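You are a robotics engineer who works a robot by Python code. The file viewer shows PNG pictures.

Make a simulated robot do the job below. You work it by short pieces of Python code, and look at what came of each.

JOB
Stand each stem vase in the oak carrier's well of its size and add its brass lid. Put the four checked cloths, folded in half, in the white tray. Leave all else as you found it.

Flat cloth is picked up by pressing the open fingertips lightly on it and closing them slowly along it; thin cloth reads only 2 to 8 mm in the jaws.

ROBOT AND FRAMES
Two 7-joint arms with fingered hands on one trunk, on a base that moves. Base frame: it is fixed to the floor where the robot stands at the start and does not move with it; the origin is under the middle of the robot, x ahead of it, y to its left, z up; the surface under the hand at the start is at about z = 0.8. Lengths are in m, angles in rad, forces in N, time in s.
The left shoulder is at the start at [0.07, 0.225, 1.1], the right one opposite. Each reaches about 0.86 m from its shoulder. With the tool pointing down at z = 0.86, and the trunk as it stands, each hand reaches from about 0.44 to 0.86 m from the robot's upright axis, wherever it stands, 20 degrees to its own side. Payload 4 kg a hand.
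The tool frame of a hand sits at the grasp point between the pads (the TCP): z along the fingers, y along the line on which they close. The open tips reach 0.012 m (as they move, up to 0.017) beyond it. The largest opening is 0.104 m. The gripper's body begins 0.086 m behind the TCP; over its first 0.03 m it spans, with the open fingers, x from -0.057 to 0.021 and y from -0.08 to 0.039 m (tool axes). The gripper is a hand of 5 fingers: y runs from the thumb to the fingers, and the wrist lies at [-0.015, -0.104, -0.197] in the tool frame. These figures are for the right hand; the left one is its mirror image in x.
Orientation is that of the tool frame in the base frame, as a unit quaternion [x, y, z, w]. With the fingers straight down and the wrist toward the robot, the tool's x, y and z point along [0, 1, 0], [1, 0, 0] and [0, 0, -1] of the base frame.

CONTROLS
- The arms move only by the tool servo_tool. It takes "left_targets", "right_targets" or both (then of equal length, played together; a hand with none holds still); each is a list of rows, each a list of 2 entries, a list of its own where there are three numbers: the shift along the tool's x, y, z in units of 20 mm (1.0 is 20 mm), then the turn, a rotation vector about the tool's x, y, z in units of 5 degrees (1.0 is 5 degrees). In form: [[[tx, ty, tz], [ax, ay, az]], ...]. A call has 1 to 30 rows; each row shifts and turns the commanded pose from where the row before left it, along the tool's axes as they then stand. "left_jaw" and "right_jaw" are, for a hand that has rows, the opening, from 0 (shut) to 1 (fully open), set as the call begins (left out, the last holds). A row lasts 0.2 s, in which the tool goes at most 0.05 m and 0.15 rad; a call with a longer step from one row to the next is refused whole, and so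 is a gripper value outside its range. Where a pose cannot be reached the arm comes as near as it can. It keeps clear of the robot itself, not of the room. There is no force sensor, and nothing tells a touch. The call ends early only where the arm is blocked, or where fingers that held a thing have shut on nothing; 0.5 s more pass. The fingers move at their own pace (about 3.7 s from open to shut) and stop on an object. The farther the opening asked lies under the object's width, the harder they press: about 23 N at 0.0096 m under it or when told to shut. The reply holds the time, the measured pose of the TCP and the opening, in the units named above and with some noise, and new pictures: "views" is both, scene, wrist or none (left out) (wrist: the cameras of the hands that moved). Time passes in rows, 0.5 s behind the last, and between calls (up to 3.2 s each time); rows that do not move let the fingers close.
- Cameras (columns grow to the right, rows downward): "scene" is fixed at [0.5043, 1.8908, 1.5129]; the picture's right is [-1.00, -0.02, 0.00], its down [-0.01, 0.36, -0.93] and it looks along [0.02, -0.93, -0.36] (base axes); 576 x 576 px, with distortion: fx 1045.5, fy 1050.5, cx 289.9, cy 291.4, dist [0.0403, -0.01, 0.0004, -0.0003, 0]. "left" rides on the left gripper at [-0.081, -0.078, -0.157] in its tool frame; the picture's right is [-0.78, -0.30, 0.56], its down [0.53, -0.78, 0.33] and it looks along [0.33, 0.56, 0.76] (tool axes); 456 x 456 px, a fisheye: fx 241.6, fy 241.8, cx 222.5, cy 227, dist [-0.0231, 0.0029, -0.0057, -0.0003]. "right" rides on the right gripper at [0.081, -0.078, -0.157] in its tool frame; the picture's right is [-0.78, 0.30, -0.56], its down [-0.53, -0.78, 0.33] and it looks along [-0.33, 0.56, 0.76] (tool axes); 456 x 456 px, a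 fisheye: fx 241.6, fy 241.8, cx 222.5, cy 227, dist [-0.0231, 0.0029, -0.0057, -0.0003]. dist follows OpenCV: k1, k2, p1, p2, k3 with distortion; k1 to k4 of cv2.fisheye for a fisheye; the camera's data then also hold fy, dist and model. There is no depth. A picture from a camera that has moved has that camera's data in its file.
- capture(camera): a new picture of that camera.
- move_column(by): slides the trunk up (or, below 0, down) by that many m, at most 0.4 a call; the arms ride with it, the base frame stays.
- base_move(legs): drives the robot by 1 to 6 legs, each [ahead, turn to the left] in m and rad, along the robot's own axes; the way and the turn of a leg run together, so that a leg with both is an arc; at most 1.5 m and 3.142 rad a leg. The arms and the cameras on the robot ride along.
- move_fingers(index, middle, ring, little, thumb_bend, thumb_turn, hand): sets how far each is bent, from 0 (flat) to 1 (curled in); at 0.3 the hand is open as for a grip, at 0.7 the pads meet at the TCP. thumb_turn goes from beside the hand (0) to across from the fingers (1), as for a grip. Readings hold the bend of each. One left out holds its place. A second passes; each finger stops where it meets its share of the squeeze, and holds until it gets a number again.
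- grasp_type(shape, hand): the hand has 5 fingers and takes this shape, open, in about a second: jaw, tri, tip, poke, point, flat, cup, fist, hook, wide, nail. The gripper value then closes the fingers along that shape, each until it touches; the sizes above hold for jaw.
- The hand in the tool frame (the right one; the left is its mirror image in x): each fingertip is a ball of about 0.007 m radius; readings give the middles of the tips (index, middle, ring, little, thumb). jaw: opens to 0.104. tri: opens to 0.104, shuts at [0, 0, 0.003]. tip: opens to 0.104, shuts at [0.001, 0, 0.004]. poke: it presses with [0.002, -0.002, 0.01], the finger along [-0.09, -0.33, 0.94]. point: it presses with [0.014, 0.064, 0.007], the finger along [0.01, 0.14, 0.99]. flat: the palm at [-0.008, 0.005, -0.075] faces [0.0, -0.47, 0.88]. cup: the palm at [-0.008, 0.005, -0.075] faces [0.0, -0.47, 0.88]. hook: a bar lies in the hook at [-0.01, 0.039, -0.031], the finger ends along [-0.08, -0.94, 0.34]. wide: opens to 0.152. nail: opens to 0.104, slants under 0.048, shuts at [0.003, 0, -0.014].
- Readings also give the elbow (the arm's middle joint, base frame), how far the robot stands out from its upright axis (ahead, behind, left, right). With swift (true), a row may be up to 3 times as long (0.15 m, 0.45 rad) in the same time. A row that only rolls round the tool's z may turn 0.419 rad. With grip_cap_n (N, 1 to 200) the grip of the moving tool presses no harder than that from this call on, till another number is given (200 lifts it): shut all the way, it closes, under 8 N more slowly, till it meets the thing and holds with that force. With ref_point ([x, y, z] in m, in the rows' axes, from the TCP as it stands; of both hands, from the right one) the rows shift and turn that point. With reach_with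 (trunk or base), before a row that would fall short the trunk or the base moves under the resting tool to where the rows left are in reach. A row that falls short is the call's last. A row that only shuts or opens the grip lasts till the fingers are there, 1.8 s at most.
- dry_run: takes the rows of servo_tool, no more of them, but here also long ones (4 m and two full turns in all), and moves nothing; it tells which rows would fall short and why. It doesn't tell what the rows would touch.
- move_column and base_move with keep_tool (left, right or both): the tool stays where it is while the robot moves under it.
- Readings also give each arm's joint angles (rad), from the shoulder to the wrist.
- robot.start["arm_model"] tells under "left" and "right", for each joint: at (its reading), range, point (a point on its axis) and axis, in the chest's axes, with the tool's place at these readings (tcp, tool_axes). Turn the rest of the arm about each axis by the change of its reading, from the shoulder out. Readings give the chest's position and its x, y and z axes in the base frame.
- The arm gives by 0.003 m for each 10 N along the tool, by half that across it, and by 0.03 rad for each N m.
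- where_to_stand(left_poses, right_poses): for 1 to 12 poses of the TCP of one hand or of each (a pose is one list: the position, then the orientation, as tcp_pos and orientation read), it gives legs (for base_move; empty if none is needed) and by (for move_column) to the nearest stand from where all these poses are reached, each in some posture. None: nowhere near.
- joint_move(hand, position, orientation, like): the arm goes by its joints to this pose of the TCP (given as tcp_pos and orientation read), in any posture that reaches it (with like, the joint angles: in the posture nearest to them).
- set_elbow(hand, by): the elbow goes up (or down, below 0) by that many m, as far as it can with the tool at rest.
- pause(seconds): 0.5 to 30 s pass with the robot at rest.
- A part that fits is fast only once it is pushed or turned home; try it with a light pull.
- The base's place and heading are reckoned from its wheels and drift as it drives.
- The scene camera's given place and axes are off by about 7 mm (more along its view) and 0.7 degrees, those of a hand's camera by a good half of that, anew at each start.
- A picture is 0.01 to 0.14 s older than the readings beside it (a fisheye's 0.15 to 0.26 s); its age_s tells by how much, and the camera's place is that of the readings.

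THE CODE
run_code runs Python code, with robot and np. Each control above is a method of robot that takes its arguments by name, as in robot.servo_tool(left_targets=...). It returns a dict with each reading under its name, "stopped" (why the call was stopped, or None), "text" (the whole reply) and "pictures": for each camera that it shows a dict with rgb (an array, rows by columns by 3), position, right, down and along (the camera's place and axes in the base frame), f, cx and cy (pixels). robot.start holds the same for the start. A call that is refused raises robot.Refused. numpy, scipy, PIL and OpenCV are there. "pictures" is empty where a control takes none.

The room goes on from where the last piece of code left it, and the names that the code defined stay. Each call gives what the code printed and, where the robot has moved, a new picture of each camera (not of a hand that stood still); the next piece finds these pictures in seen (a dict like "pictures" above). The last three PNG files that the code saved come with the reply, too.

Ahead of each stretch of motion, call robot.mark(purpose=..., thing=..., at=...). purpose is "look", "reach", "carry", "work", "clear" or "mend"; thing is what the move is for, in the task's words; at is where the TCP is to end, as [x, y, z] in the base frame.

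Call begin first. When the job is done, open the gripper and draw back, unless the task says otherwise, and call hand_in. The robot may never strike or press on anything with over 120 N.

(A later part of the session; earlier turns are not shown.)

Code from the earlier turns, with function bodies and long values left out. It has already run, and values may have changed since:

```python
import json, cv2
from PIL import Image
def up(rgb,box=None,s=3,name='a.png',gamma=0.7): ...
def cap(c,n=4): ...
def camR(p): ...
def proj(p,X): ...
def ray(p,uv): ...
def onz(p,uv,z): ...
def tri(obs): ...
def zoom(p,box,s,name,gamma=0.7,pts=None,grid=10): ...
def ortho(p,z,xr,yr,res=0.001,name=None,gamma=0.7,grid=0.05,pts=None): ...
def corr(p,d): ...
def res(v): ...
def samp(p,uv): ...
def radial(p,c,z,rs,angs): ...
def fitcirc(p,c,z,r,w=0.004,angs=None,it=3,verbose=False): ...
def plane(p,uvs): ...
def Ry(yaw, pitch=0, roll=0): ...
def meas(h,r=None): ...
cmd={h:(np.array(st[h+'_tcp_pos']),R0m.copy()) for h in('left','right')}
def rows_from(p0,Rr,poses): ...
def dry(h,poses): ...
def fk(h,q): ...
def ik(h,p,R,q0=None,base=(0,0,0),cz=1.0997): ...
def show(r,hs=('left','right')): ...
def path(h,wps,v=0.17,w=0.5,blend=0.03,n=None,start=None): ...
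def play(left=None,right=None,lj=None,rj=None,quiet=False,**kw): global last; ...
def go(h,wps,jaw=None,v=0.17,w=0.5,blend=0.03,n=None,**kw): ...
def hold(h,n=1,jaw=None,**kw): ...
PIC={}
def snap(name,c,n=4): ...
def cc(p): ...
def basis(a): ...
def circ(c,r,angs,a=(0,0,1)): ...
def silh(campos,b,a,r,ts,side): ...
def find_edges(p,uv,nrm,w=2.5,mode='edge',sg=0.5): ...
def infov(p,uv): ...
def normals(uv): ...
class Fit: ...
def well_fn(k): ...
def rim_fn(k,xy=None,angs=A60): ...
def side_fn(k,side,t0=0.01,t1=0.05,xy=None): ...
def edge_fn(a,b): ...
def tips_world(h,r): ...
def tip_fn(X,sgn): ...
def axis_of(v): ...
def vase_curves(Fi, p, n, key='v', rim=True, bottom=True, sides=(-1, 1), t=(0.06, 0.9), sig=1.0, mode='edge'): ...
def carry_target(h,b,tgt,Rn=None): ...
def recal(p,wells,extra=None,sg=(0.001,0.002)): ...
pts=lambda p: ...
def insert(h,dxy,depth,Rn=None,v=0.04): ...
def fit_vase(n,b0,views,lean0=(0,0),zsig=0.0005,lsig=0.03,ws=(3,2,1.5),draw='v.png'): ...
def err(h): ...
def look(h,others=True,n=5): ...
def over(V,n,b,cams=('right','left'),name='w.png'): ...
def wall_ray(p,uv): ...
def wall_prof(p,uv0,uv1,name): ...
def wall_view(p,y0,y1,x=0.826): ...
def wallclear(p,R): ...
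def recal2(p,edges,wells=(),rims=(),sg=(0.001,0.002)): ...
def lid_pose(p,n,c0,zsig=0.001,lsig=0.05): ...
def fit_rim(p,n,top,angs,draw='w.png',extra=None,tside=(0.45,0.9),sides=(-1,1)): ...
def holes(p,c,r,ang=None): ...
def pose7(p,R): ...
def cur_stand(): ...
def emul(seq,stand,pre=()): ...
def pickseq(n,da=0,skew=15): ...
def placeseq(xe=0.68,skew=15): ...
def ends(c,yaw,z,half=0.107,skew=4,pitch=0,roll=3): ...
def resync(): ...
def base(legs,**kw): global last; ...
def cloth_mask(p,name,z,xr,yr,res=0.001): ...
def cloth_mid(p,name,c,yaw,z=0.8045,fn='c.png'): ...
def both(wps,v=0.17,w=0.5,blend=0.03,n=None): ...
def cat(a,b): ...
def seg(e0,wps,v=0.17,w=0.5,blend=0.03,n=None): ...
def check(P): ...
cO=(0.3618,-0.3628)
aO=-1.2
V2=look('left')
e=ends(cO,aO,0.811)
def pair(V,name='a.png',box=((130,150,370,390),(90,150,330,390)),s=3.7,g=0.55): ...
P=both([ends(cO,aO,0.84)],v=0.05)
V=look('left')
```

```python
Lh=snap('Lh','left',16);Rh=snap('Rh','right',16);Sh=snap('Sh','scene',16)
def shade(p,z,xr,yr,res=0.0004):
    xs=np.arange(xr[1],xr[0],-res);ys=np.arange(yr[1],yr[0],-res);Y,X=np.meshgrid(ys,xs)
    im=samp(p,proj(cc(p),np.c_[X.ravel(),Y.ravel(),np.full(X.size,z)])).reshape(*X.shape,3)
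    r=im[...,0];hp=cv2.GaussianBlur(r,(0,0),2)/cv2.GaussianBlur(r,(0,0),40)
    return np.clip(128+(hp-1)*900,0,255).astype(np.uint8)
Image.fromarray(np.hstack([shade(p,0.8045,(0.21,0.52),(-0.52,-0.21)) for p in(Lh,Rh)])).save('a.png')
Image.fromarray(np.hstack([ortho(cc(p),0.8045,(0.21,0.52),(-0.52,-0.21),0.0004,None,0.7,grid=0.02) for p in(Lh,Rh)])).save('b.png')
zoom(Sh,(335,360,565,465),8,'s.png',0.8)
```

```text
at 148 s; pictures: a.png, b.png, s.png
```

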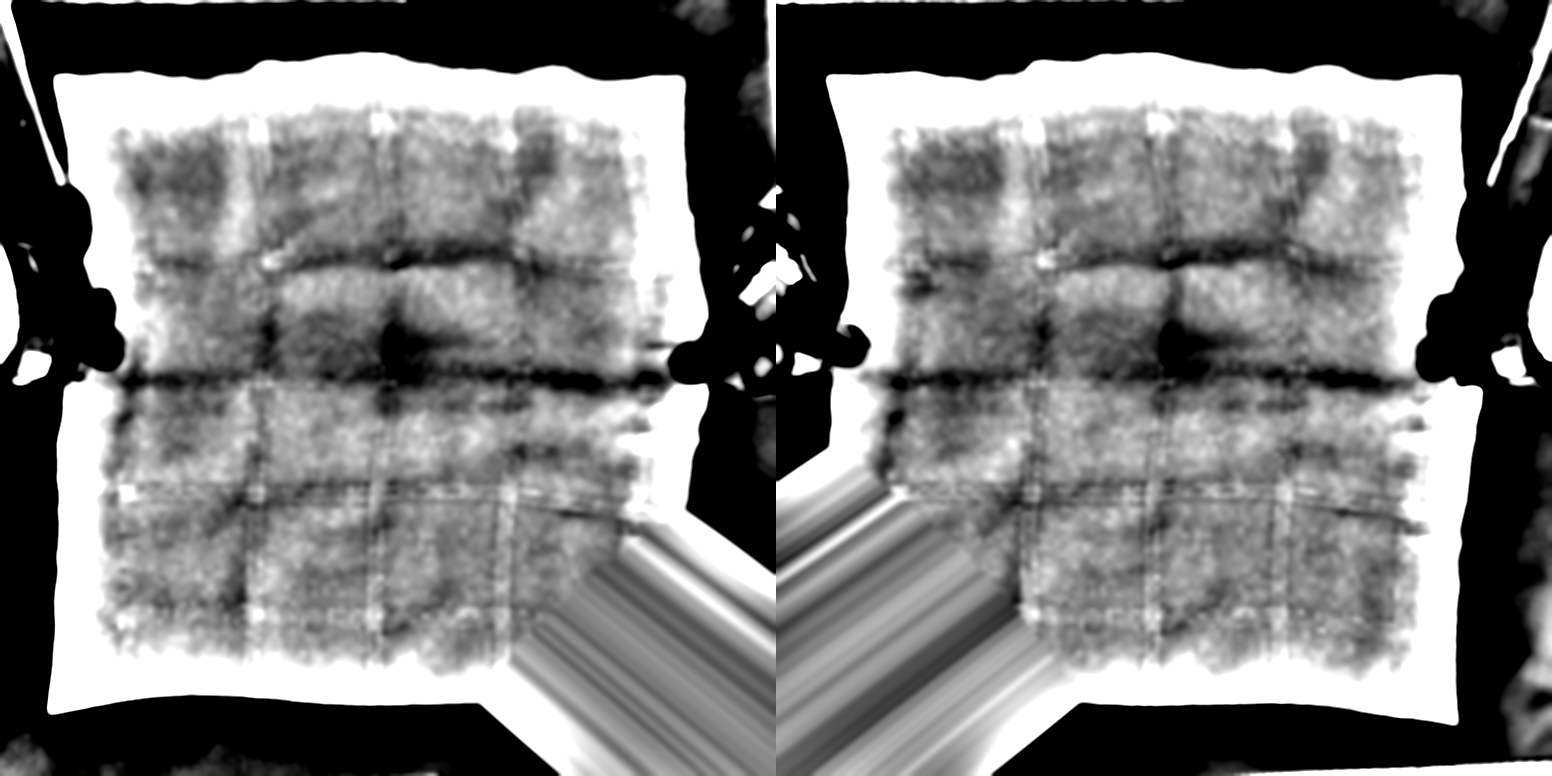

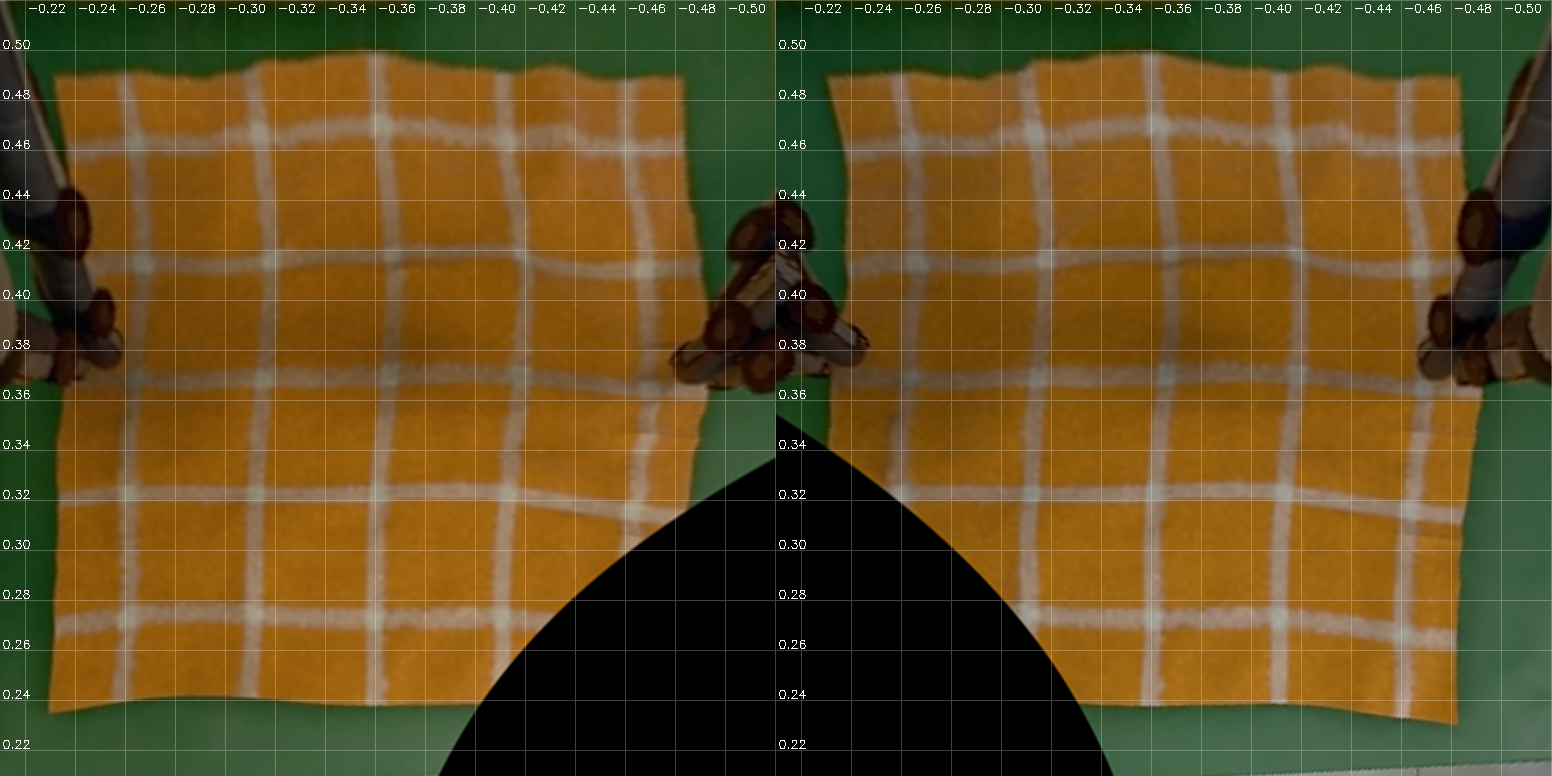

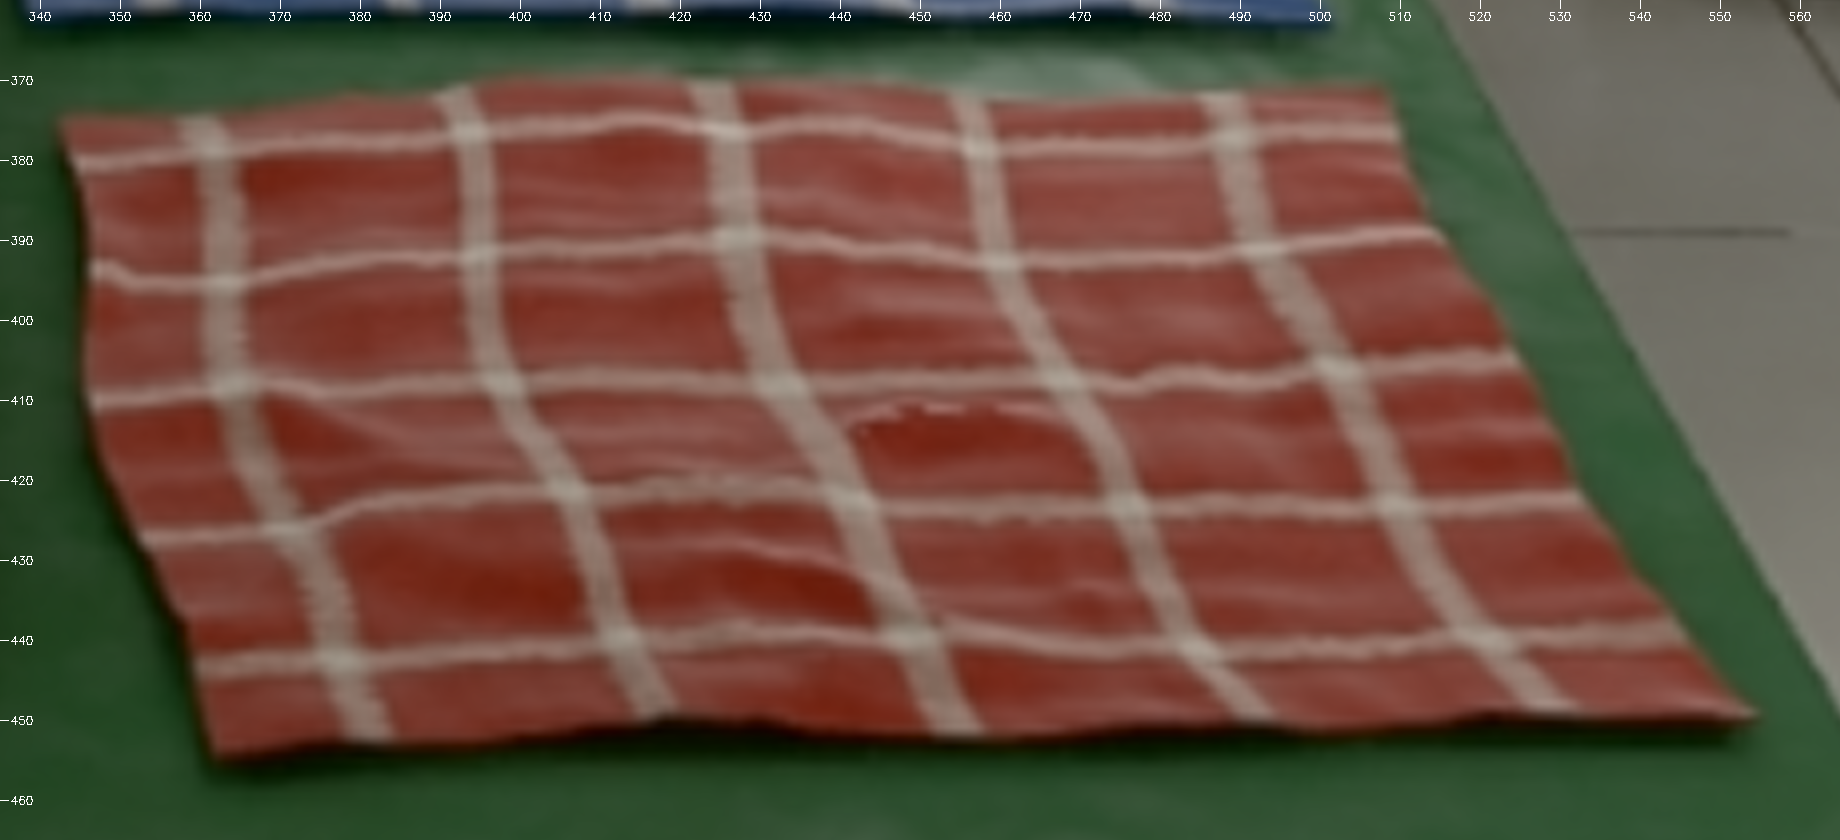

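```python
def cam_box(h,r):
    p,R=meas(h,r);s=1 if h=='right' else -1
    al=np.array([-0.33*s,0.56,0.76]);rt=np.array([-0.78,0.30*s,-0.56*s]);dn=np.array([-0.53*s,-0.78,0.33]);o=np.array([0.081*s,-0.078,-0.157])
    B=np.array([o+a*rt+b*dn-c*al for a in(-.012,.012) for b in(-.012,.012) for c in(0,.03)]);print('max x',np.abs(B[:,0]).max())
    return p+B@R.T
pa=[p for k,p in PIC.items() if p['cam']=='left' and abs(p['read']['left_tcp_pos'][2]-0.9248)<0.0003][0]
pb=[p for k,p in PIC.items() if p['cam']=='scene' and abs(p['read']['right_tcp_pos'][2]-0.8692)<0.0003][0]
pc=[p for k,p in PIC.items() if p['cam']=='scene' and abs(p['read']['right_tcp_pos'][2]-0.9013)<0.0003][0]
ims=[]
for p in(pa,pb,pc):
    u=proj(cc(p),cam_box('right',p['read']));m=u.mean(0).astype(int);ims.append(zoom(p,(m[0]-30,m[1]-30,m[0]+30,m[1]+30),10,None,0.45,pts=u))
Image.fromarray(np.hstack(ims)).save('a.png')
```

```text
max x 0.10662
max x 0.10662
max x 0.10662
at 148 s; pictures: a.png
```

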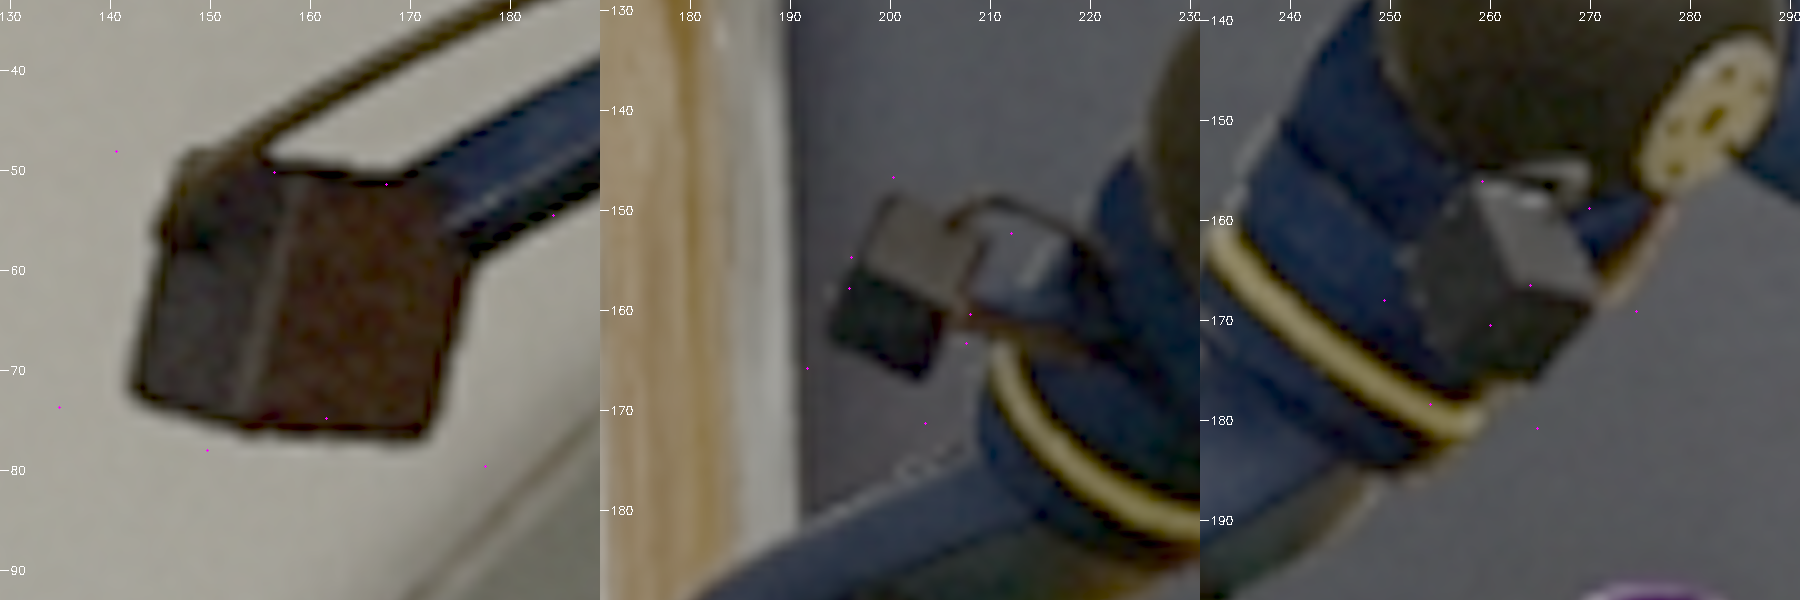

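```python
robot.mark(purpose='mend',thing='orange checked cloth',at=[0.361,-0.467,0.811])
last=robot.grasp_type(shape='jaw',hand='left');last=robot.grasp_type(shape='jaw',hand='right')
cO=(0.3620,-0.3625);aO=-1.2;KW=dict(half=0.104,skew=3,roll=0.7)
P=both([ends(cO,aO,0.818,**KW)],v=0.05)
P=cat(P,seg(ends(cO,aO,0.818,**KW),[ends(cO,aO,0.8115,**KW)],n=3))
play(**P,lj=0.85,rj=0.85,grip_cap_n=200)
V=look('left');V0=V
pair(V)
```

```text
t 151.7 stopped None chest [-0.0002, 0.0003, 1.0992]
left tcp [ 0.3638 -0.2582  0.8127] err mm [-0.4  0.3  1.2] rot err deg [ 0.13 -0.11 -0.26] gap 0.0883 bend [0.36, 0.36, 0.36, 0.38, 0.36, 0.98]
   tips [[-0.0061, 0.0508, 0.0039], [0.0113, 0.0515, 0.0035], [0.0284, 0.0525, 0.0005], [0.0423, 0.0485, -0.0146], [-0.0008, -0.0523, 0.0024]] elbow [0.477, -0.034, 1.11]
right tcp [ 0.3602 -0.4658  0.8125] err mm [0.4 0.7 1. ] rot err deg [ 0.19 -0.09 -0.02] gap 0.0882 bend [0.36, 0.36, 0.36, 0.36, 0.36, 0.98]
   tips [[0.0053, 0.0508, 0.0036], [-0.0107, 0.0505, 0.0036], [-0.0275, 0.0518, -0.0006], [-0.043, 0.0517, -0.0161], [-0.0001, -0.0521, 0.0031]] elbow [-0.051, -0.532, 0.993]
at 152 s; pictures: scene, right, left, a.png
```

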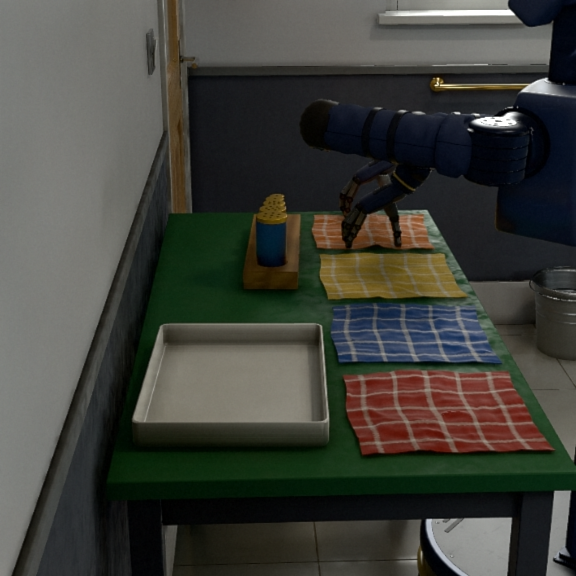

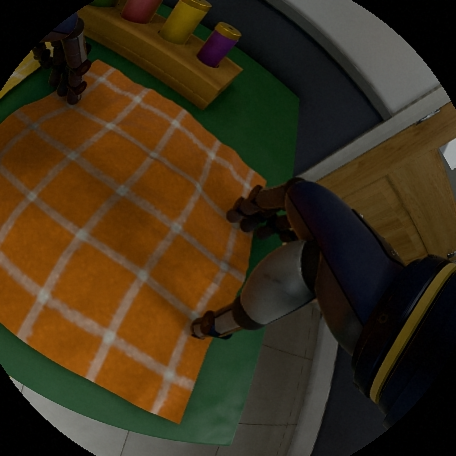

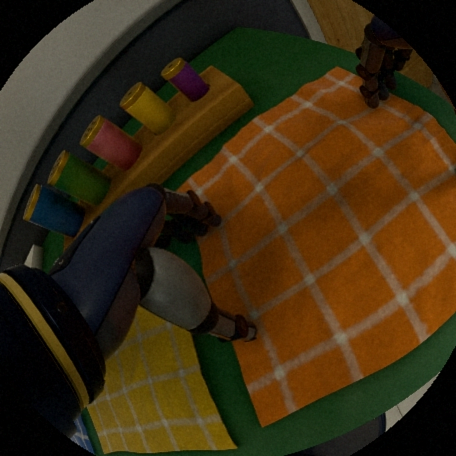

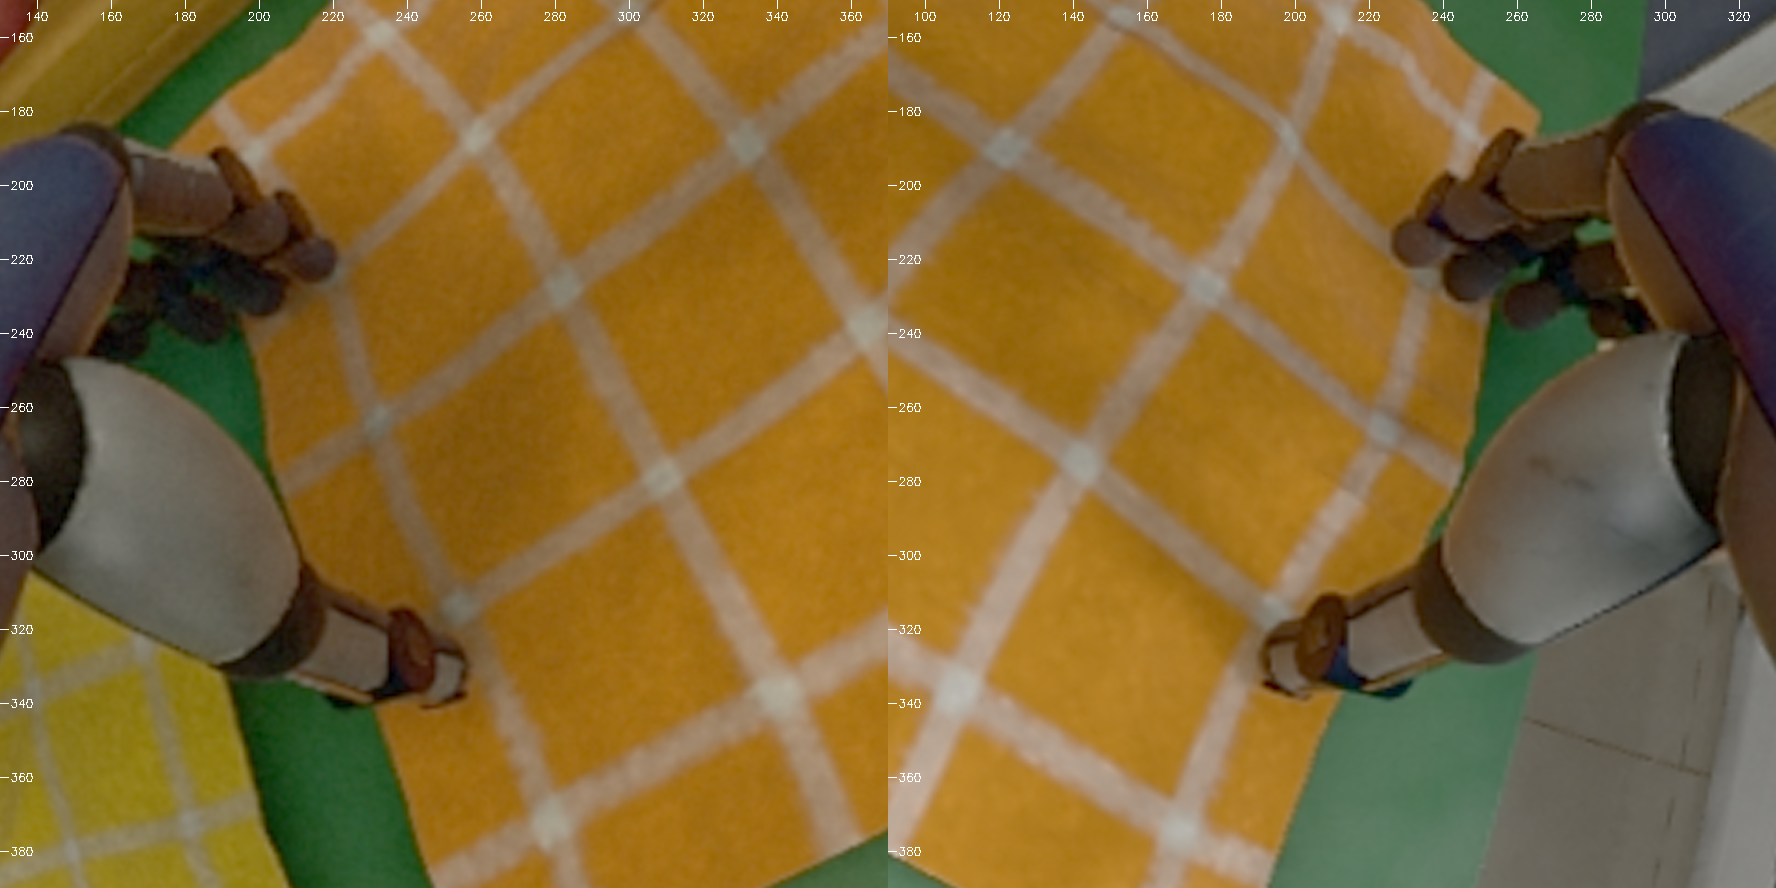

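```python
e=ends(cO,aO,0.811,**KW)
play(**{h:[e[h]]*4 for h in e},lj=0.55,rj=0.55)
V=look('left')
pair(V)
zoom(V['scene'],(300,170,450,260),9,'s.png',0.7)
```

```text
t 153.8 stopped stopped in row 4 (left hand): the held thing left the tool; the commanded pose is now the measured one chest [-0.0002, 0.0002, 1.0991]
left tcp [ 0.3633 -0.2581  0.8132] err mm [-0.9  0.4  2.2] rot err deg [ 0.3   0.04 -0.26] gap 0.0561 bend [0.48, 0.48, 0.48, 0.48, 0.49, 1.0]
   tips [[-0.007, 0.0357, 0.0037], [0.0108, 0.0351, 0.004], [0.0287, 0.0356, 0.001], [0.0436, 0.0379, -0.0124], [0.0, -0.0364, 0.0034]] elbow [0.477, -0.034, 1.11]
right tcp [ 0.36   -0.4655  0.8127] err mm [0.2 1.  1.7] rot err deg [ 0.35 -0.09 -0.02] gap 0.0325 bend [0.6, 0.55, 0.62, 0.62, 0.57, 1.0]
   tips [[0.0063, 0.0202, 0.0038], [-0.0111, 0.0257, 0.0041], [-0.0281, 0.0183, 0.0005], [-0.0431, 0.0192, -0.0117], [0.0006, -0.0229, 0.0028]] elbow [-0.051, -0.532, 0.993]
clock: 153.8
left_tcp_pos: [0.3633, -0.2581, 0.8132]
left_orientation: [0.734, 0.679, -0.003, 0.002]
left_finger_gap: 0.0561
left_shape: jaw
left_bend: [0.48, 0.48, 0.48, 0.48, 0.49, 1.0]
left_fingertips: [[-0.007, 0.0357, 0.0037], [0.0108, 0.0351, 0.004], [0.0287, 0.0356, 0.001], [0.0436, 0.0379, -0.0124], [0.0, -0.0364, 0.0034]]
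left_joint angles: [1.625, 0.178, -1.909, 1.979, 1.052, -1.73, 2.428]
left_elbow: [0.477, -0.034, 1.11]
right_tcp_pos: [0.36, -0.4655, 0.8127]
right_orientation: [0.696, 0.718, 0.007, -0.006]
right_finger_gap: 0.0325
right_shape: jaw
right_bend: [0.6, 0.55, 0.62, 0.62, 0.57, 1.0]
right_fingertips: [[0.0063, 0.0202, 0.0038], [-0.0111, 0.0257, 0.0041], [-0.0281, 0.0183, 0.0005], [-0.0431, 0.0192, -0.0117], [0.0006, -0.0229, 0.0028]]
right_joint angles: [1.08, 0.812, -1.185, 1.754, 1.141, -1.007, 0.208]
right_elbow: [-0.051, -0.532, 0.993]
left joints allow a turn about the tool's z of: [1.745, -0.873]
right joints allow a turn about the tool's z of: [2.793, -2.967]
trunk travel left (down, up): [-0.594, 0.346]
robot x, y, heading: [0.0022, -0.0009, -0.66]
stands out: [0.64, 0.27, 0.33, 0.53]
chest position: [-0.0002, 0.0002, 1.0991]
chest axes: [[0.7904, -0.6126, 0.0003], [0.6126, 0.7904, 0.0], [-0.0002, 0.0001, 1.0]]
stopped in row 4 (left hand): the held thing left the tool; the commanded pose is now the measured one
at 154 s; pictures: scene, right, left, a.png, s.png
```

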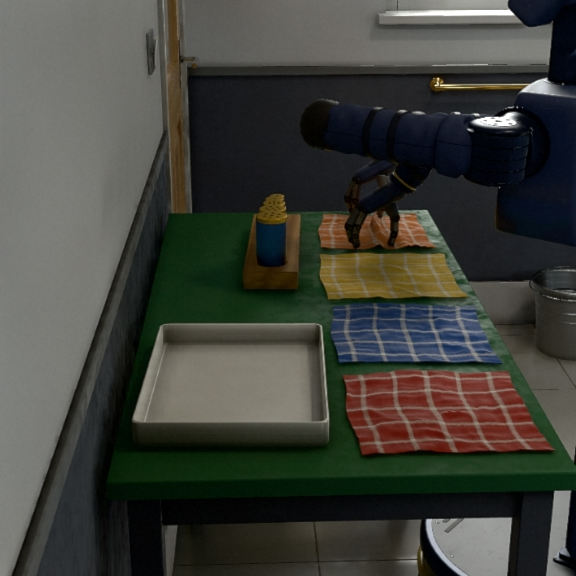

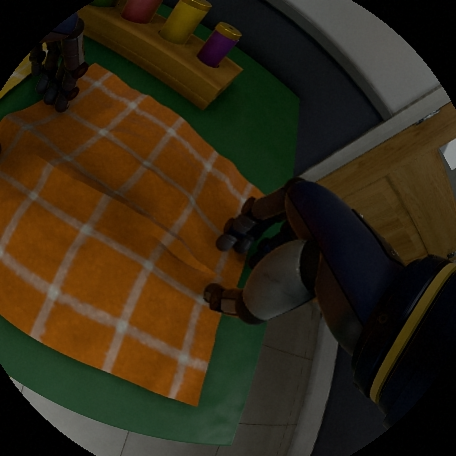

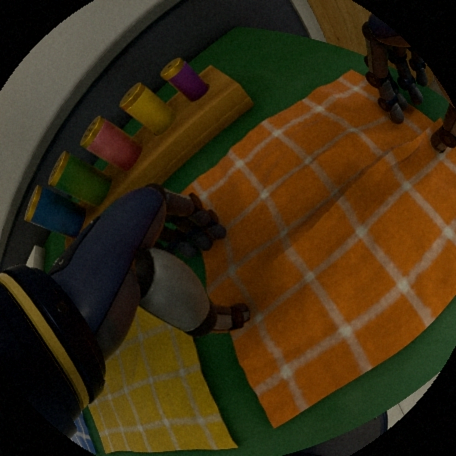

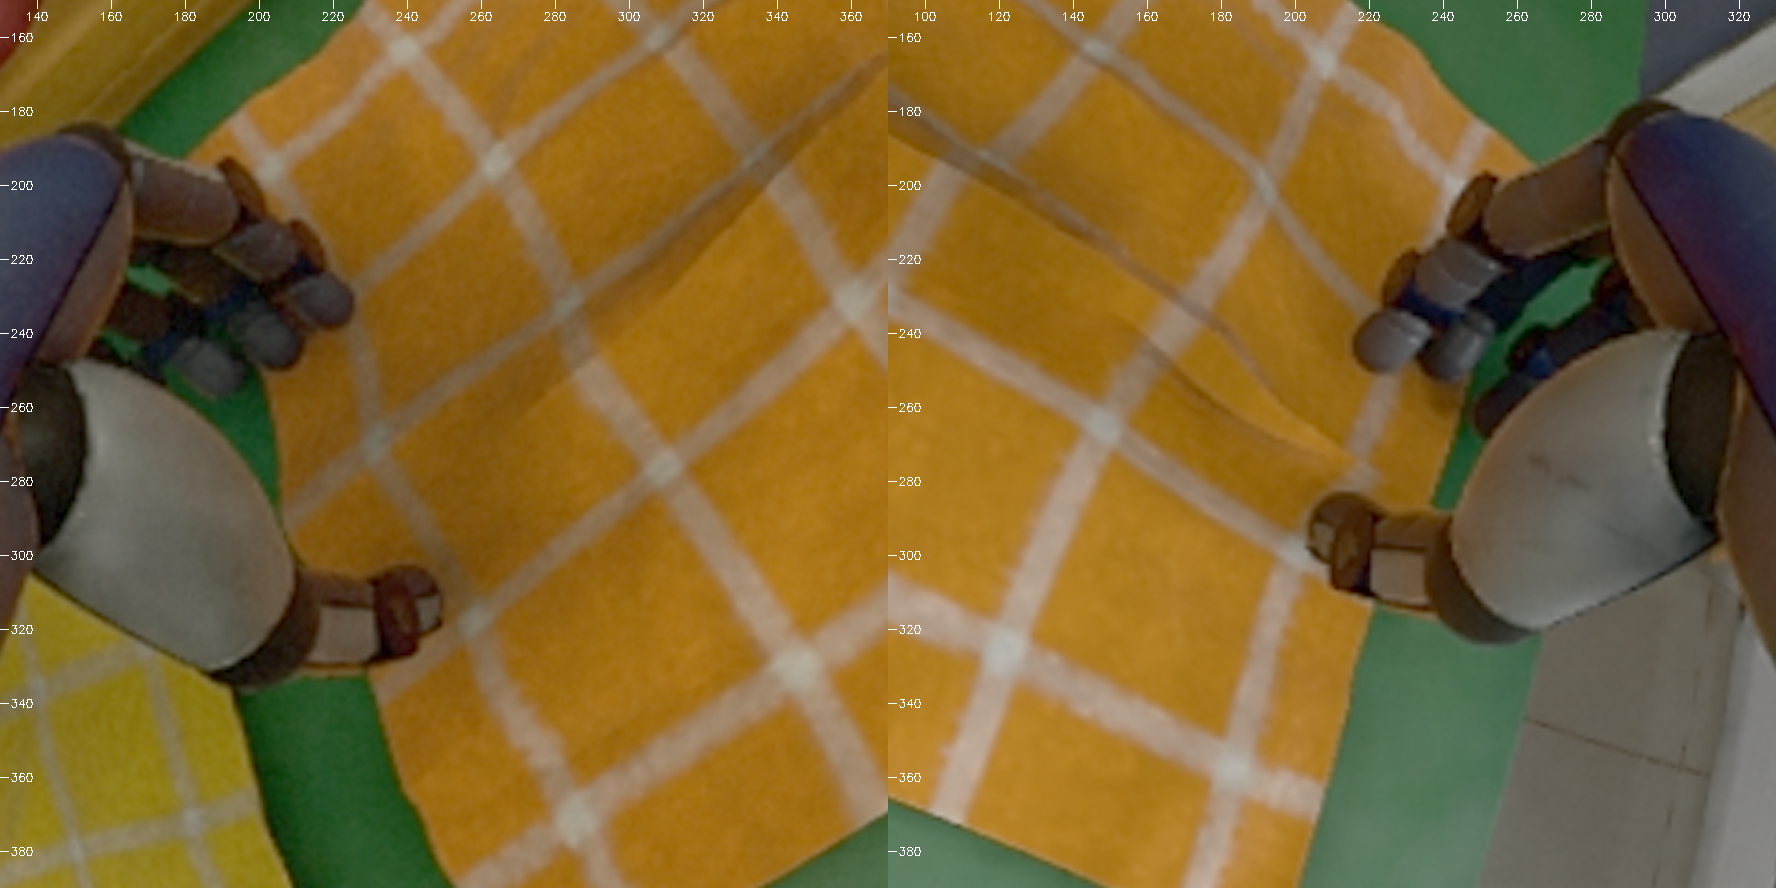

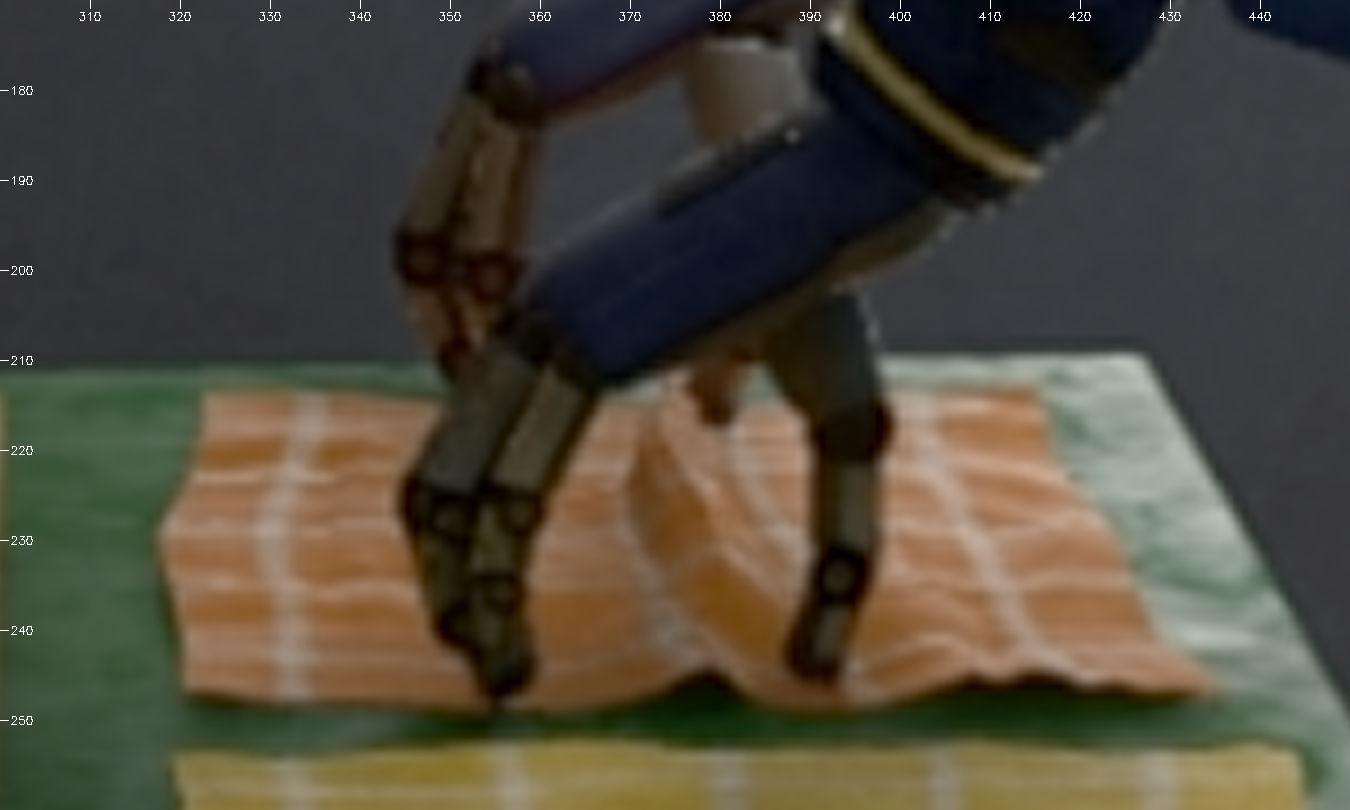

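```python
resync()
P={}
for h,d in(('left',0.003),('right',0.002)):
    p,R=cmd[h];P[h]=[(p-[0,0,d+0.001*min(1,k/6)],R) for k in range(10)]
play(**P,lj=0.0,rj=0.0)
if last['stopped']: resync()
V=look('left')
pair(V,box=((160,180,340,360),(120,180,300,360)),s=5)
zoom(V['scene'],(300,170,450,260),9,'s.png',0.7)
```

```text
t 156.3 stopped None chest [-0.0001, 0.0005, 1.0992]
left tcp [ 0.3659 -0.2592  0.8111] err mm [ 2.6 -1.1  1.9] rot err deg [-0.34 -0.31  0.16] gap 0.0211 bend [0.71, 0.57, 0.64, 0.64, 0.64, 1.0]
   tips [[-0.0054, 0.0073, 0.0022], [0.0096, 0.0253, 0.0021], [0.0271, 0.015, -0.0002], [0.0417, 0.0173, -0.0122], [-0.0015, -0.007, -0.0014]] elbow [0.477, -0.034, 1.109]
right tcp [ 0.3616 -0.4647  0.8117] err mm [1.6 0.8 2. ] rot err deg [-0.16 -0.17  0.16] gap 0.0036 bend [0.72, 0.68, 0.71, 0.71, 0.73, 1.0]
   tips [[0.009, -0.0001, 0.0007], [-0.0111, 0.0098, 0.0038], [-0.0281, 0.0043, -0.0003], [-0.0424, 0.0065, -0.0122], [-0.0006, 0.0044, -0.0026]] elbow [-0.05, -0.532, 0.992]
at 158 s; pictures: scene, right, left, a.png, s.png
```

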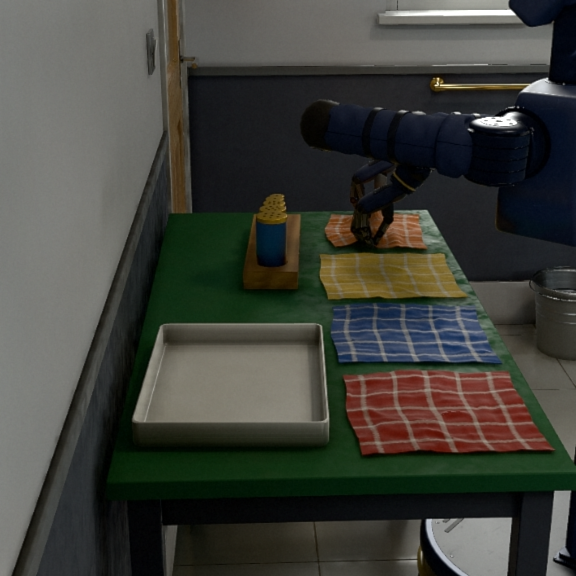

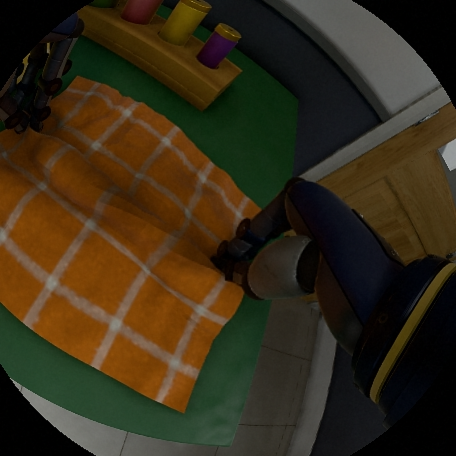

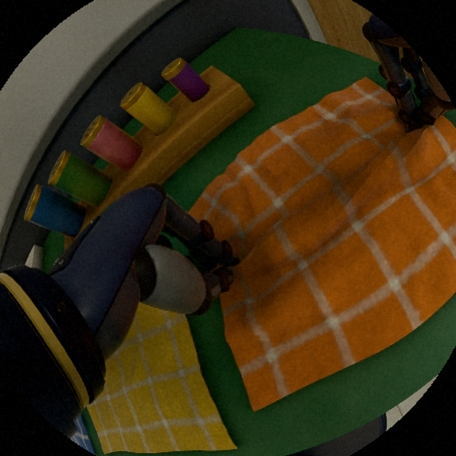

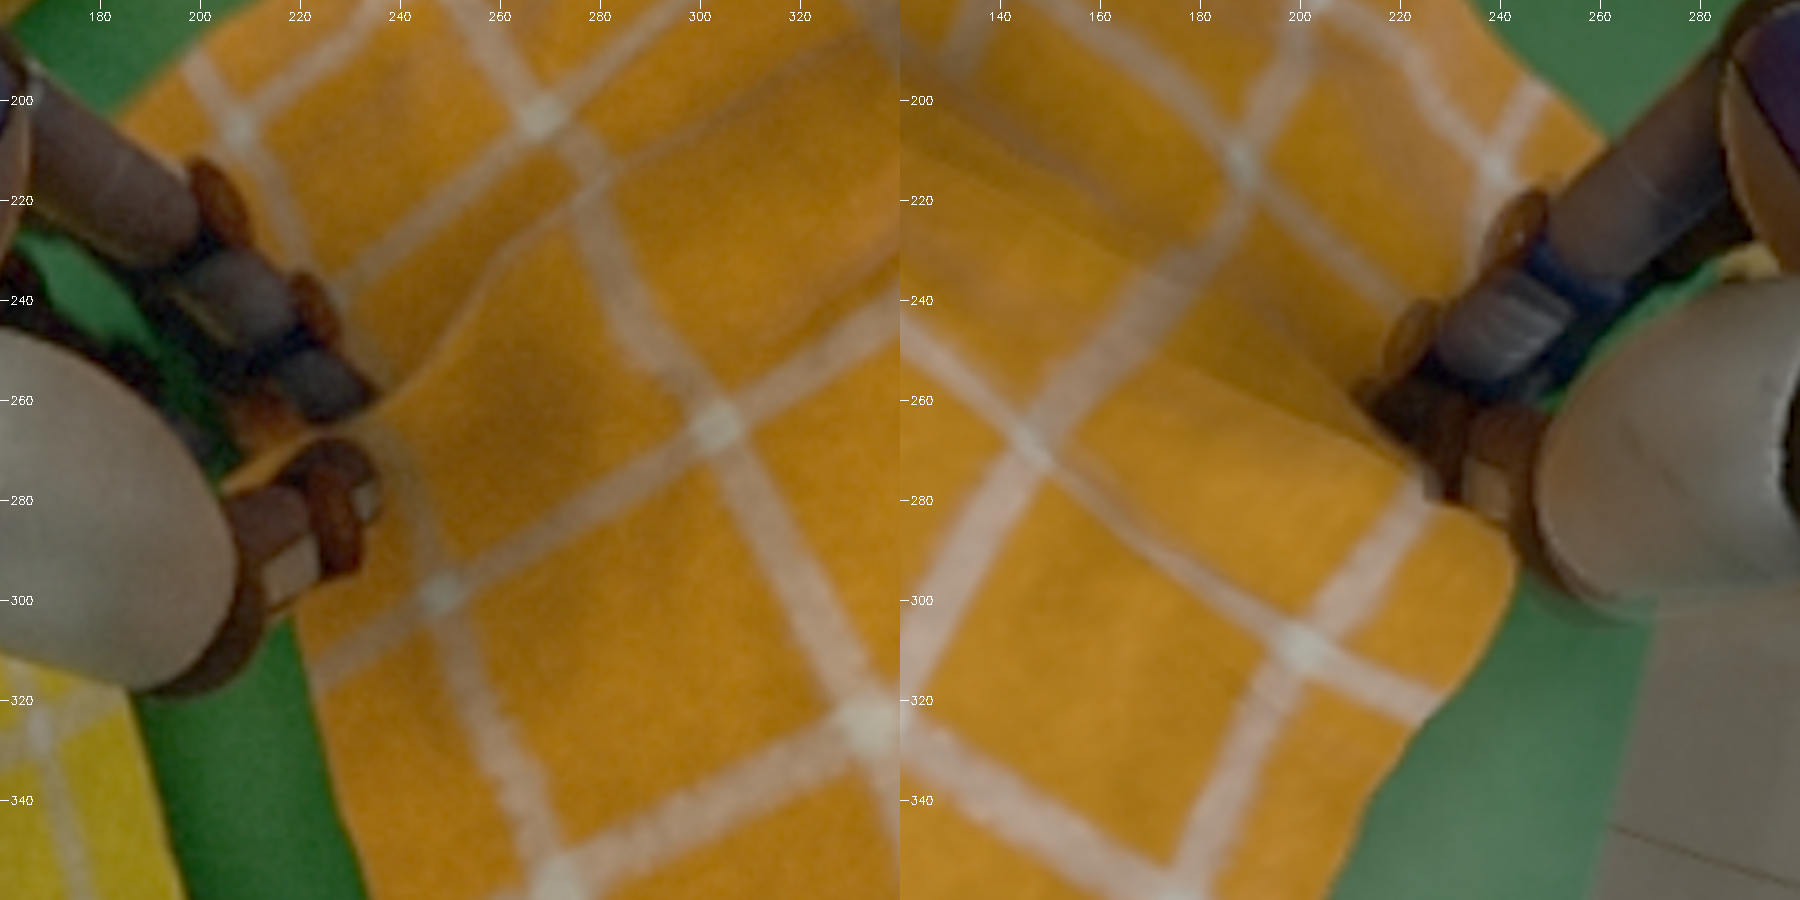

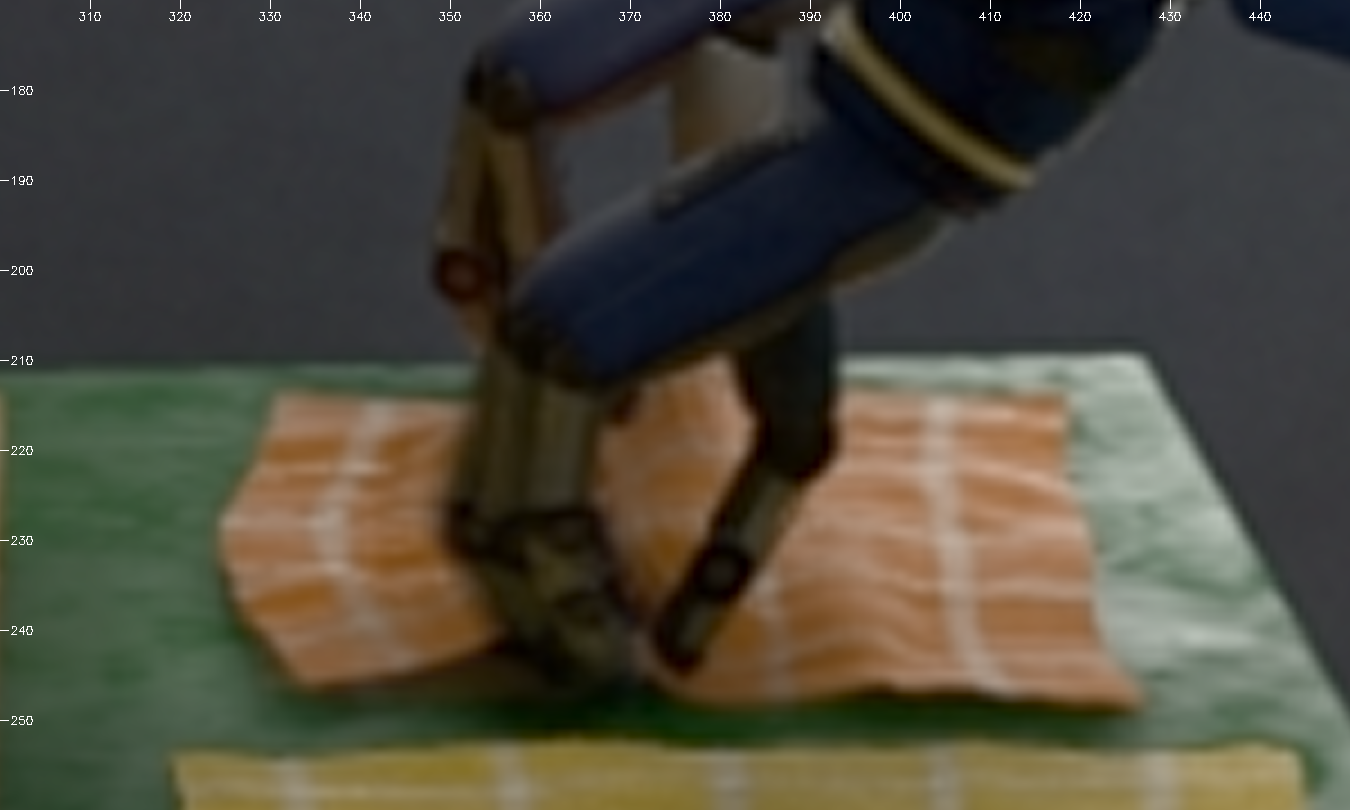

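```python
P={h:path(h,[(np.r_[cmd[h][0][:2],0.842],None)],v=0.04,n=6) for h in cmd}
play(**P)
if last['stopped']: resync()
V=look('left')
pair(V,box=((160,180,340,360),(120,180,300,360)),s=5)
zoom(V['scene'],(300,170,450,260),9,'s.png',0.7)
```

```text
t 159.6 stopped None chest [0.0001, -0.0002, 1.0991]
left tcp [ 0.3643 -0.2582  0.8411] err mm [ 1.  -0.1 -0.9] rot err deg [-0.08  0.08 -0.  ] gap 0.0013 bend [0.69, 0.68, 0.71, 0.71, 0.72, 1.0]
   tips [[-0.0068, 0.0033, 0.0057], [0.011, 0.0121, 0.002], [0.0268, 0.0025, 0.0016], [0.0425, 0.0041, -0.0124], [0.0049, -0.0011, -0.0002]] elbow [0.479, -0.029, 1.124]
right tcp [ 0.3599 -0.4657  0.8417] err mm [-0.1 -0.2 -0.3] rot err deg [-0.08  0.08  0.  ] gap 0.0 bend [0.72, 0.67, 0.71, 0.71, 0.7, 1.0]
   tips [[0.0068, -0.002, 0.0025], [-0.0113, 0.0081, 0.006], [-0.0277, 0.0032, -0.0002], [-0.0426, 0.0039, -0.0118], [-0.0036, 0.0041, -0.0003]] elbow [-0.049, -0.535, 1.003]
at 160 s; pictures: scene, right, left, a.png, s.png
```

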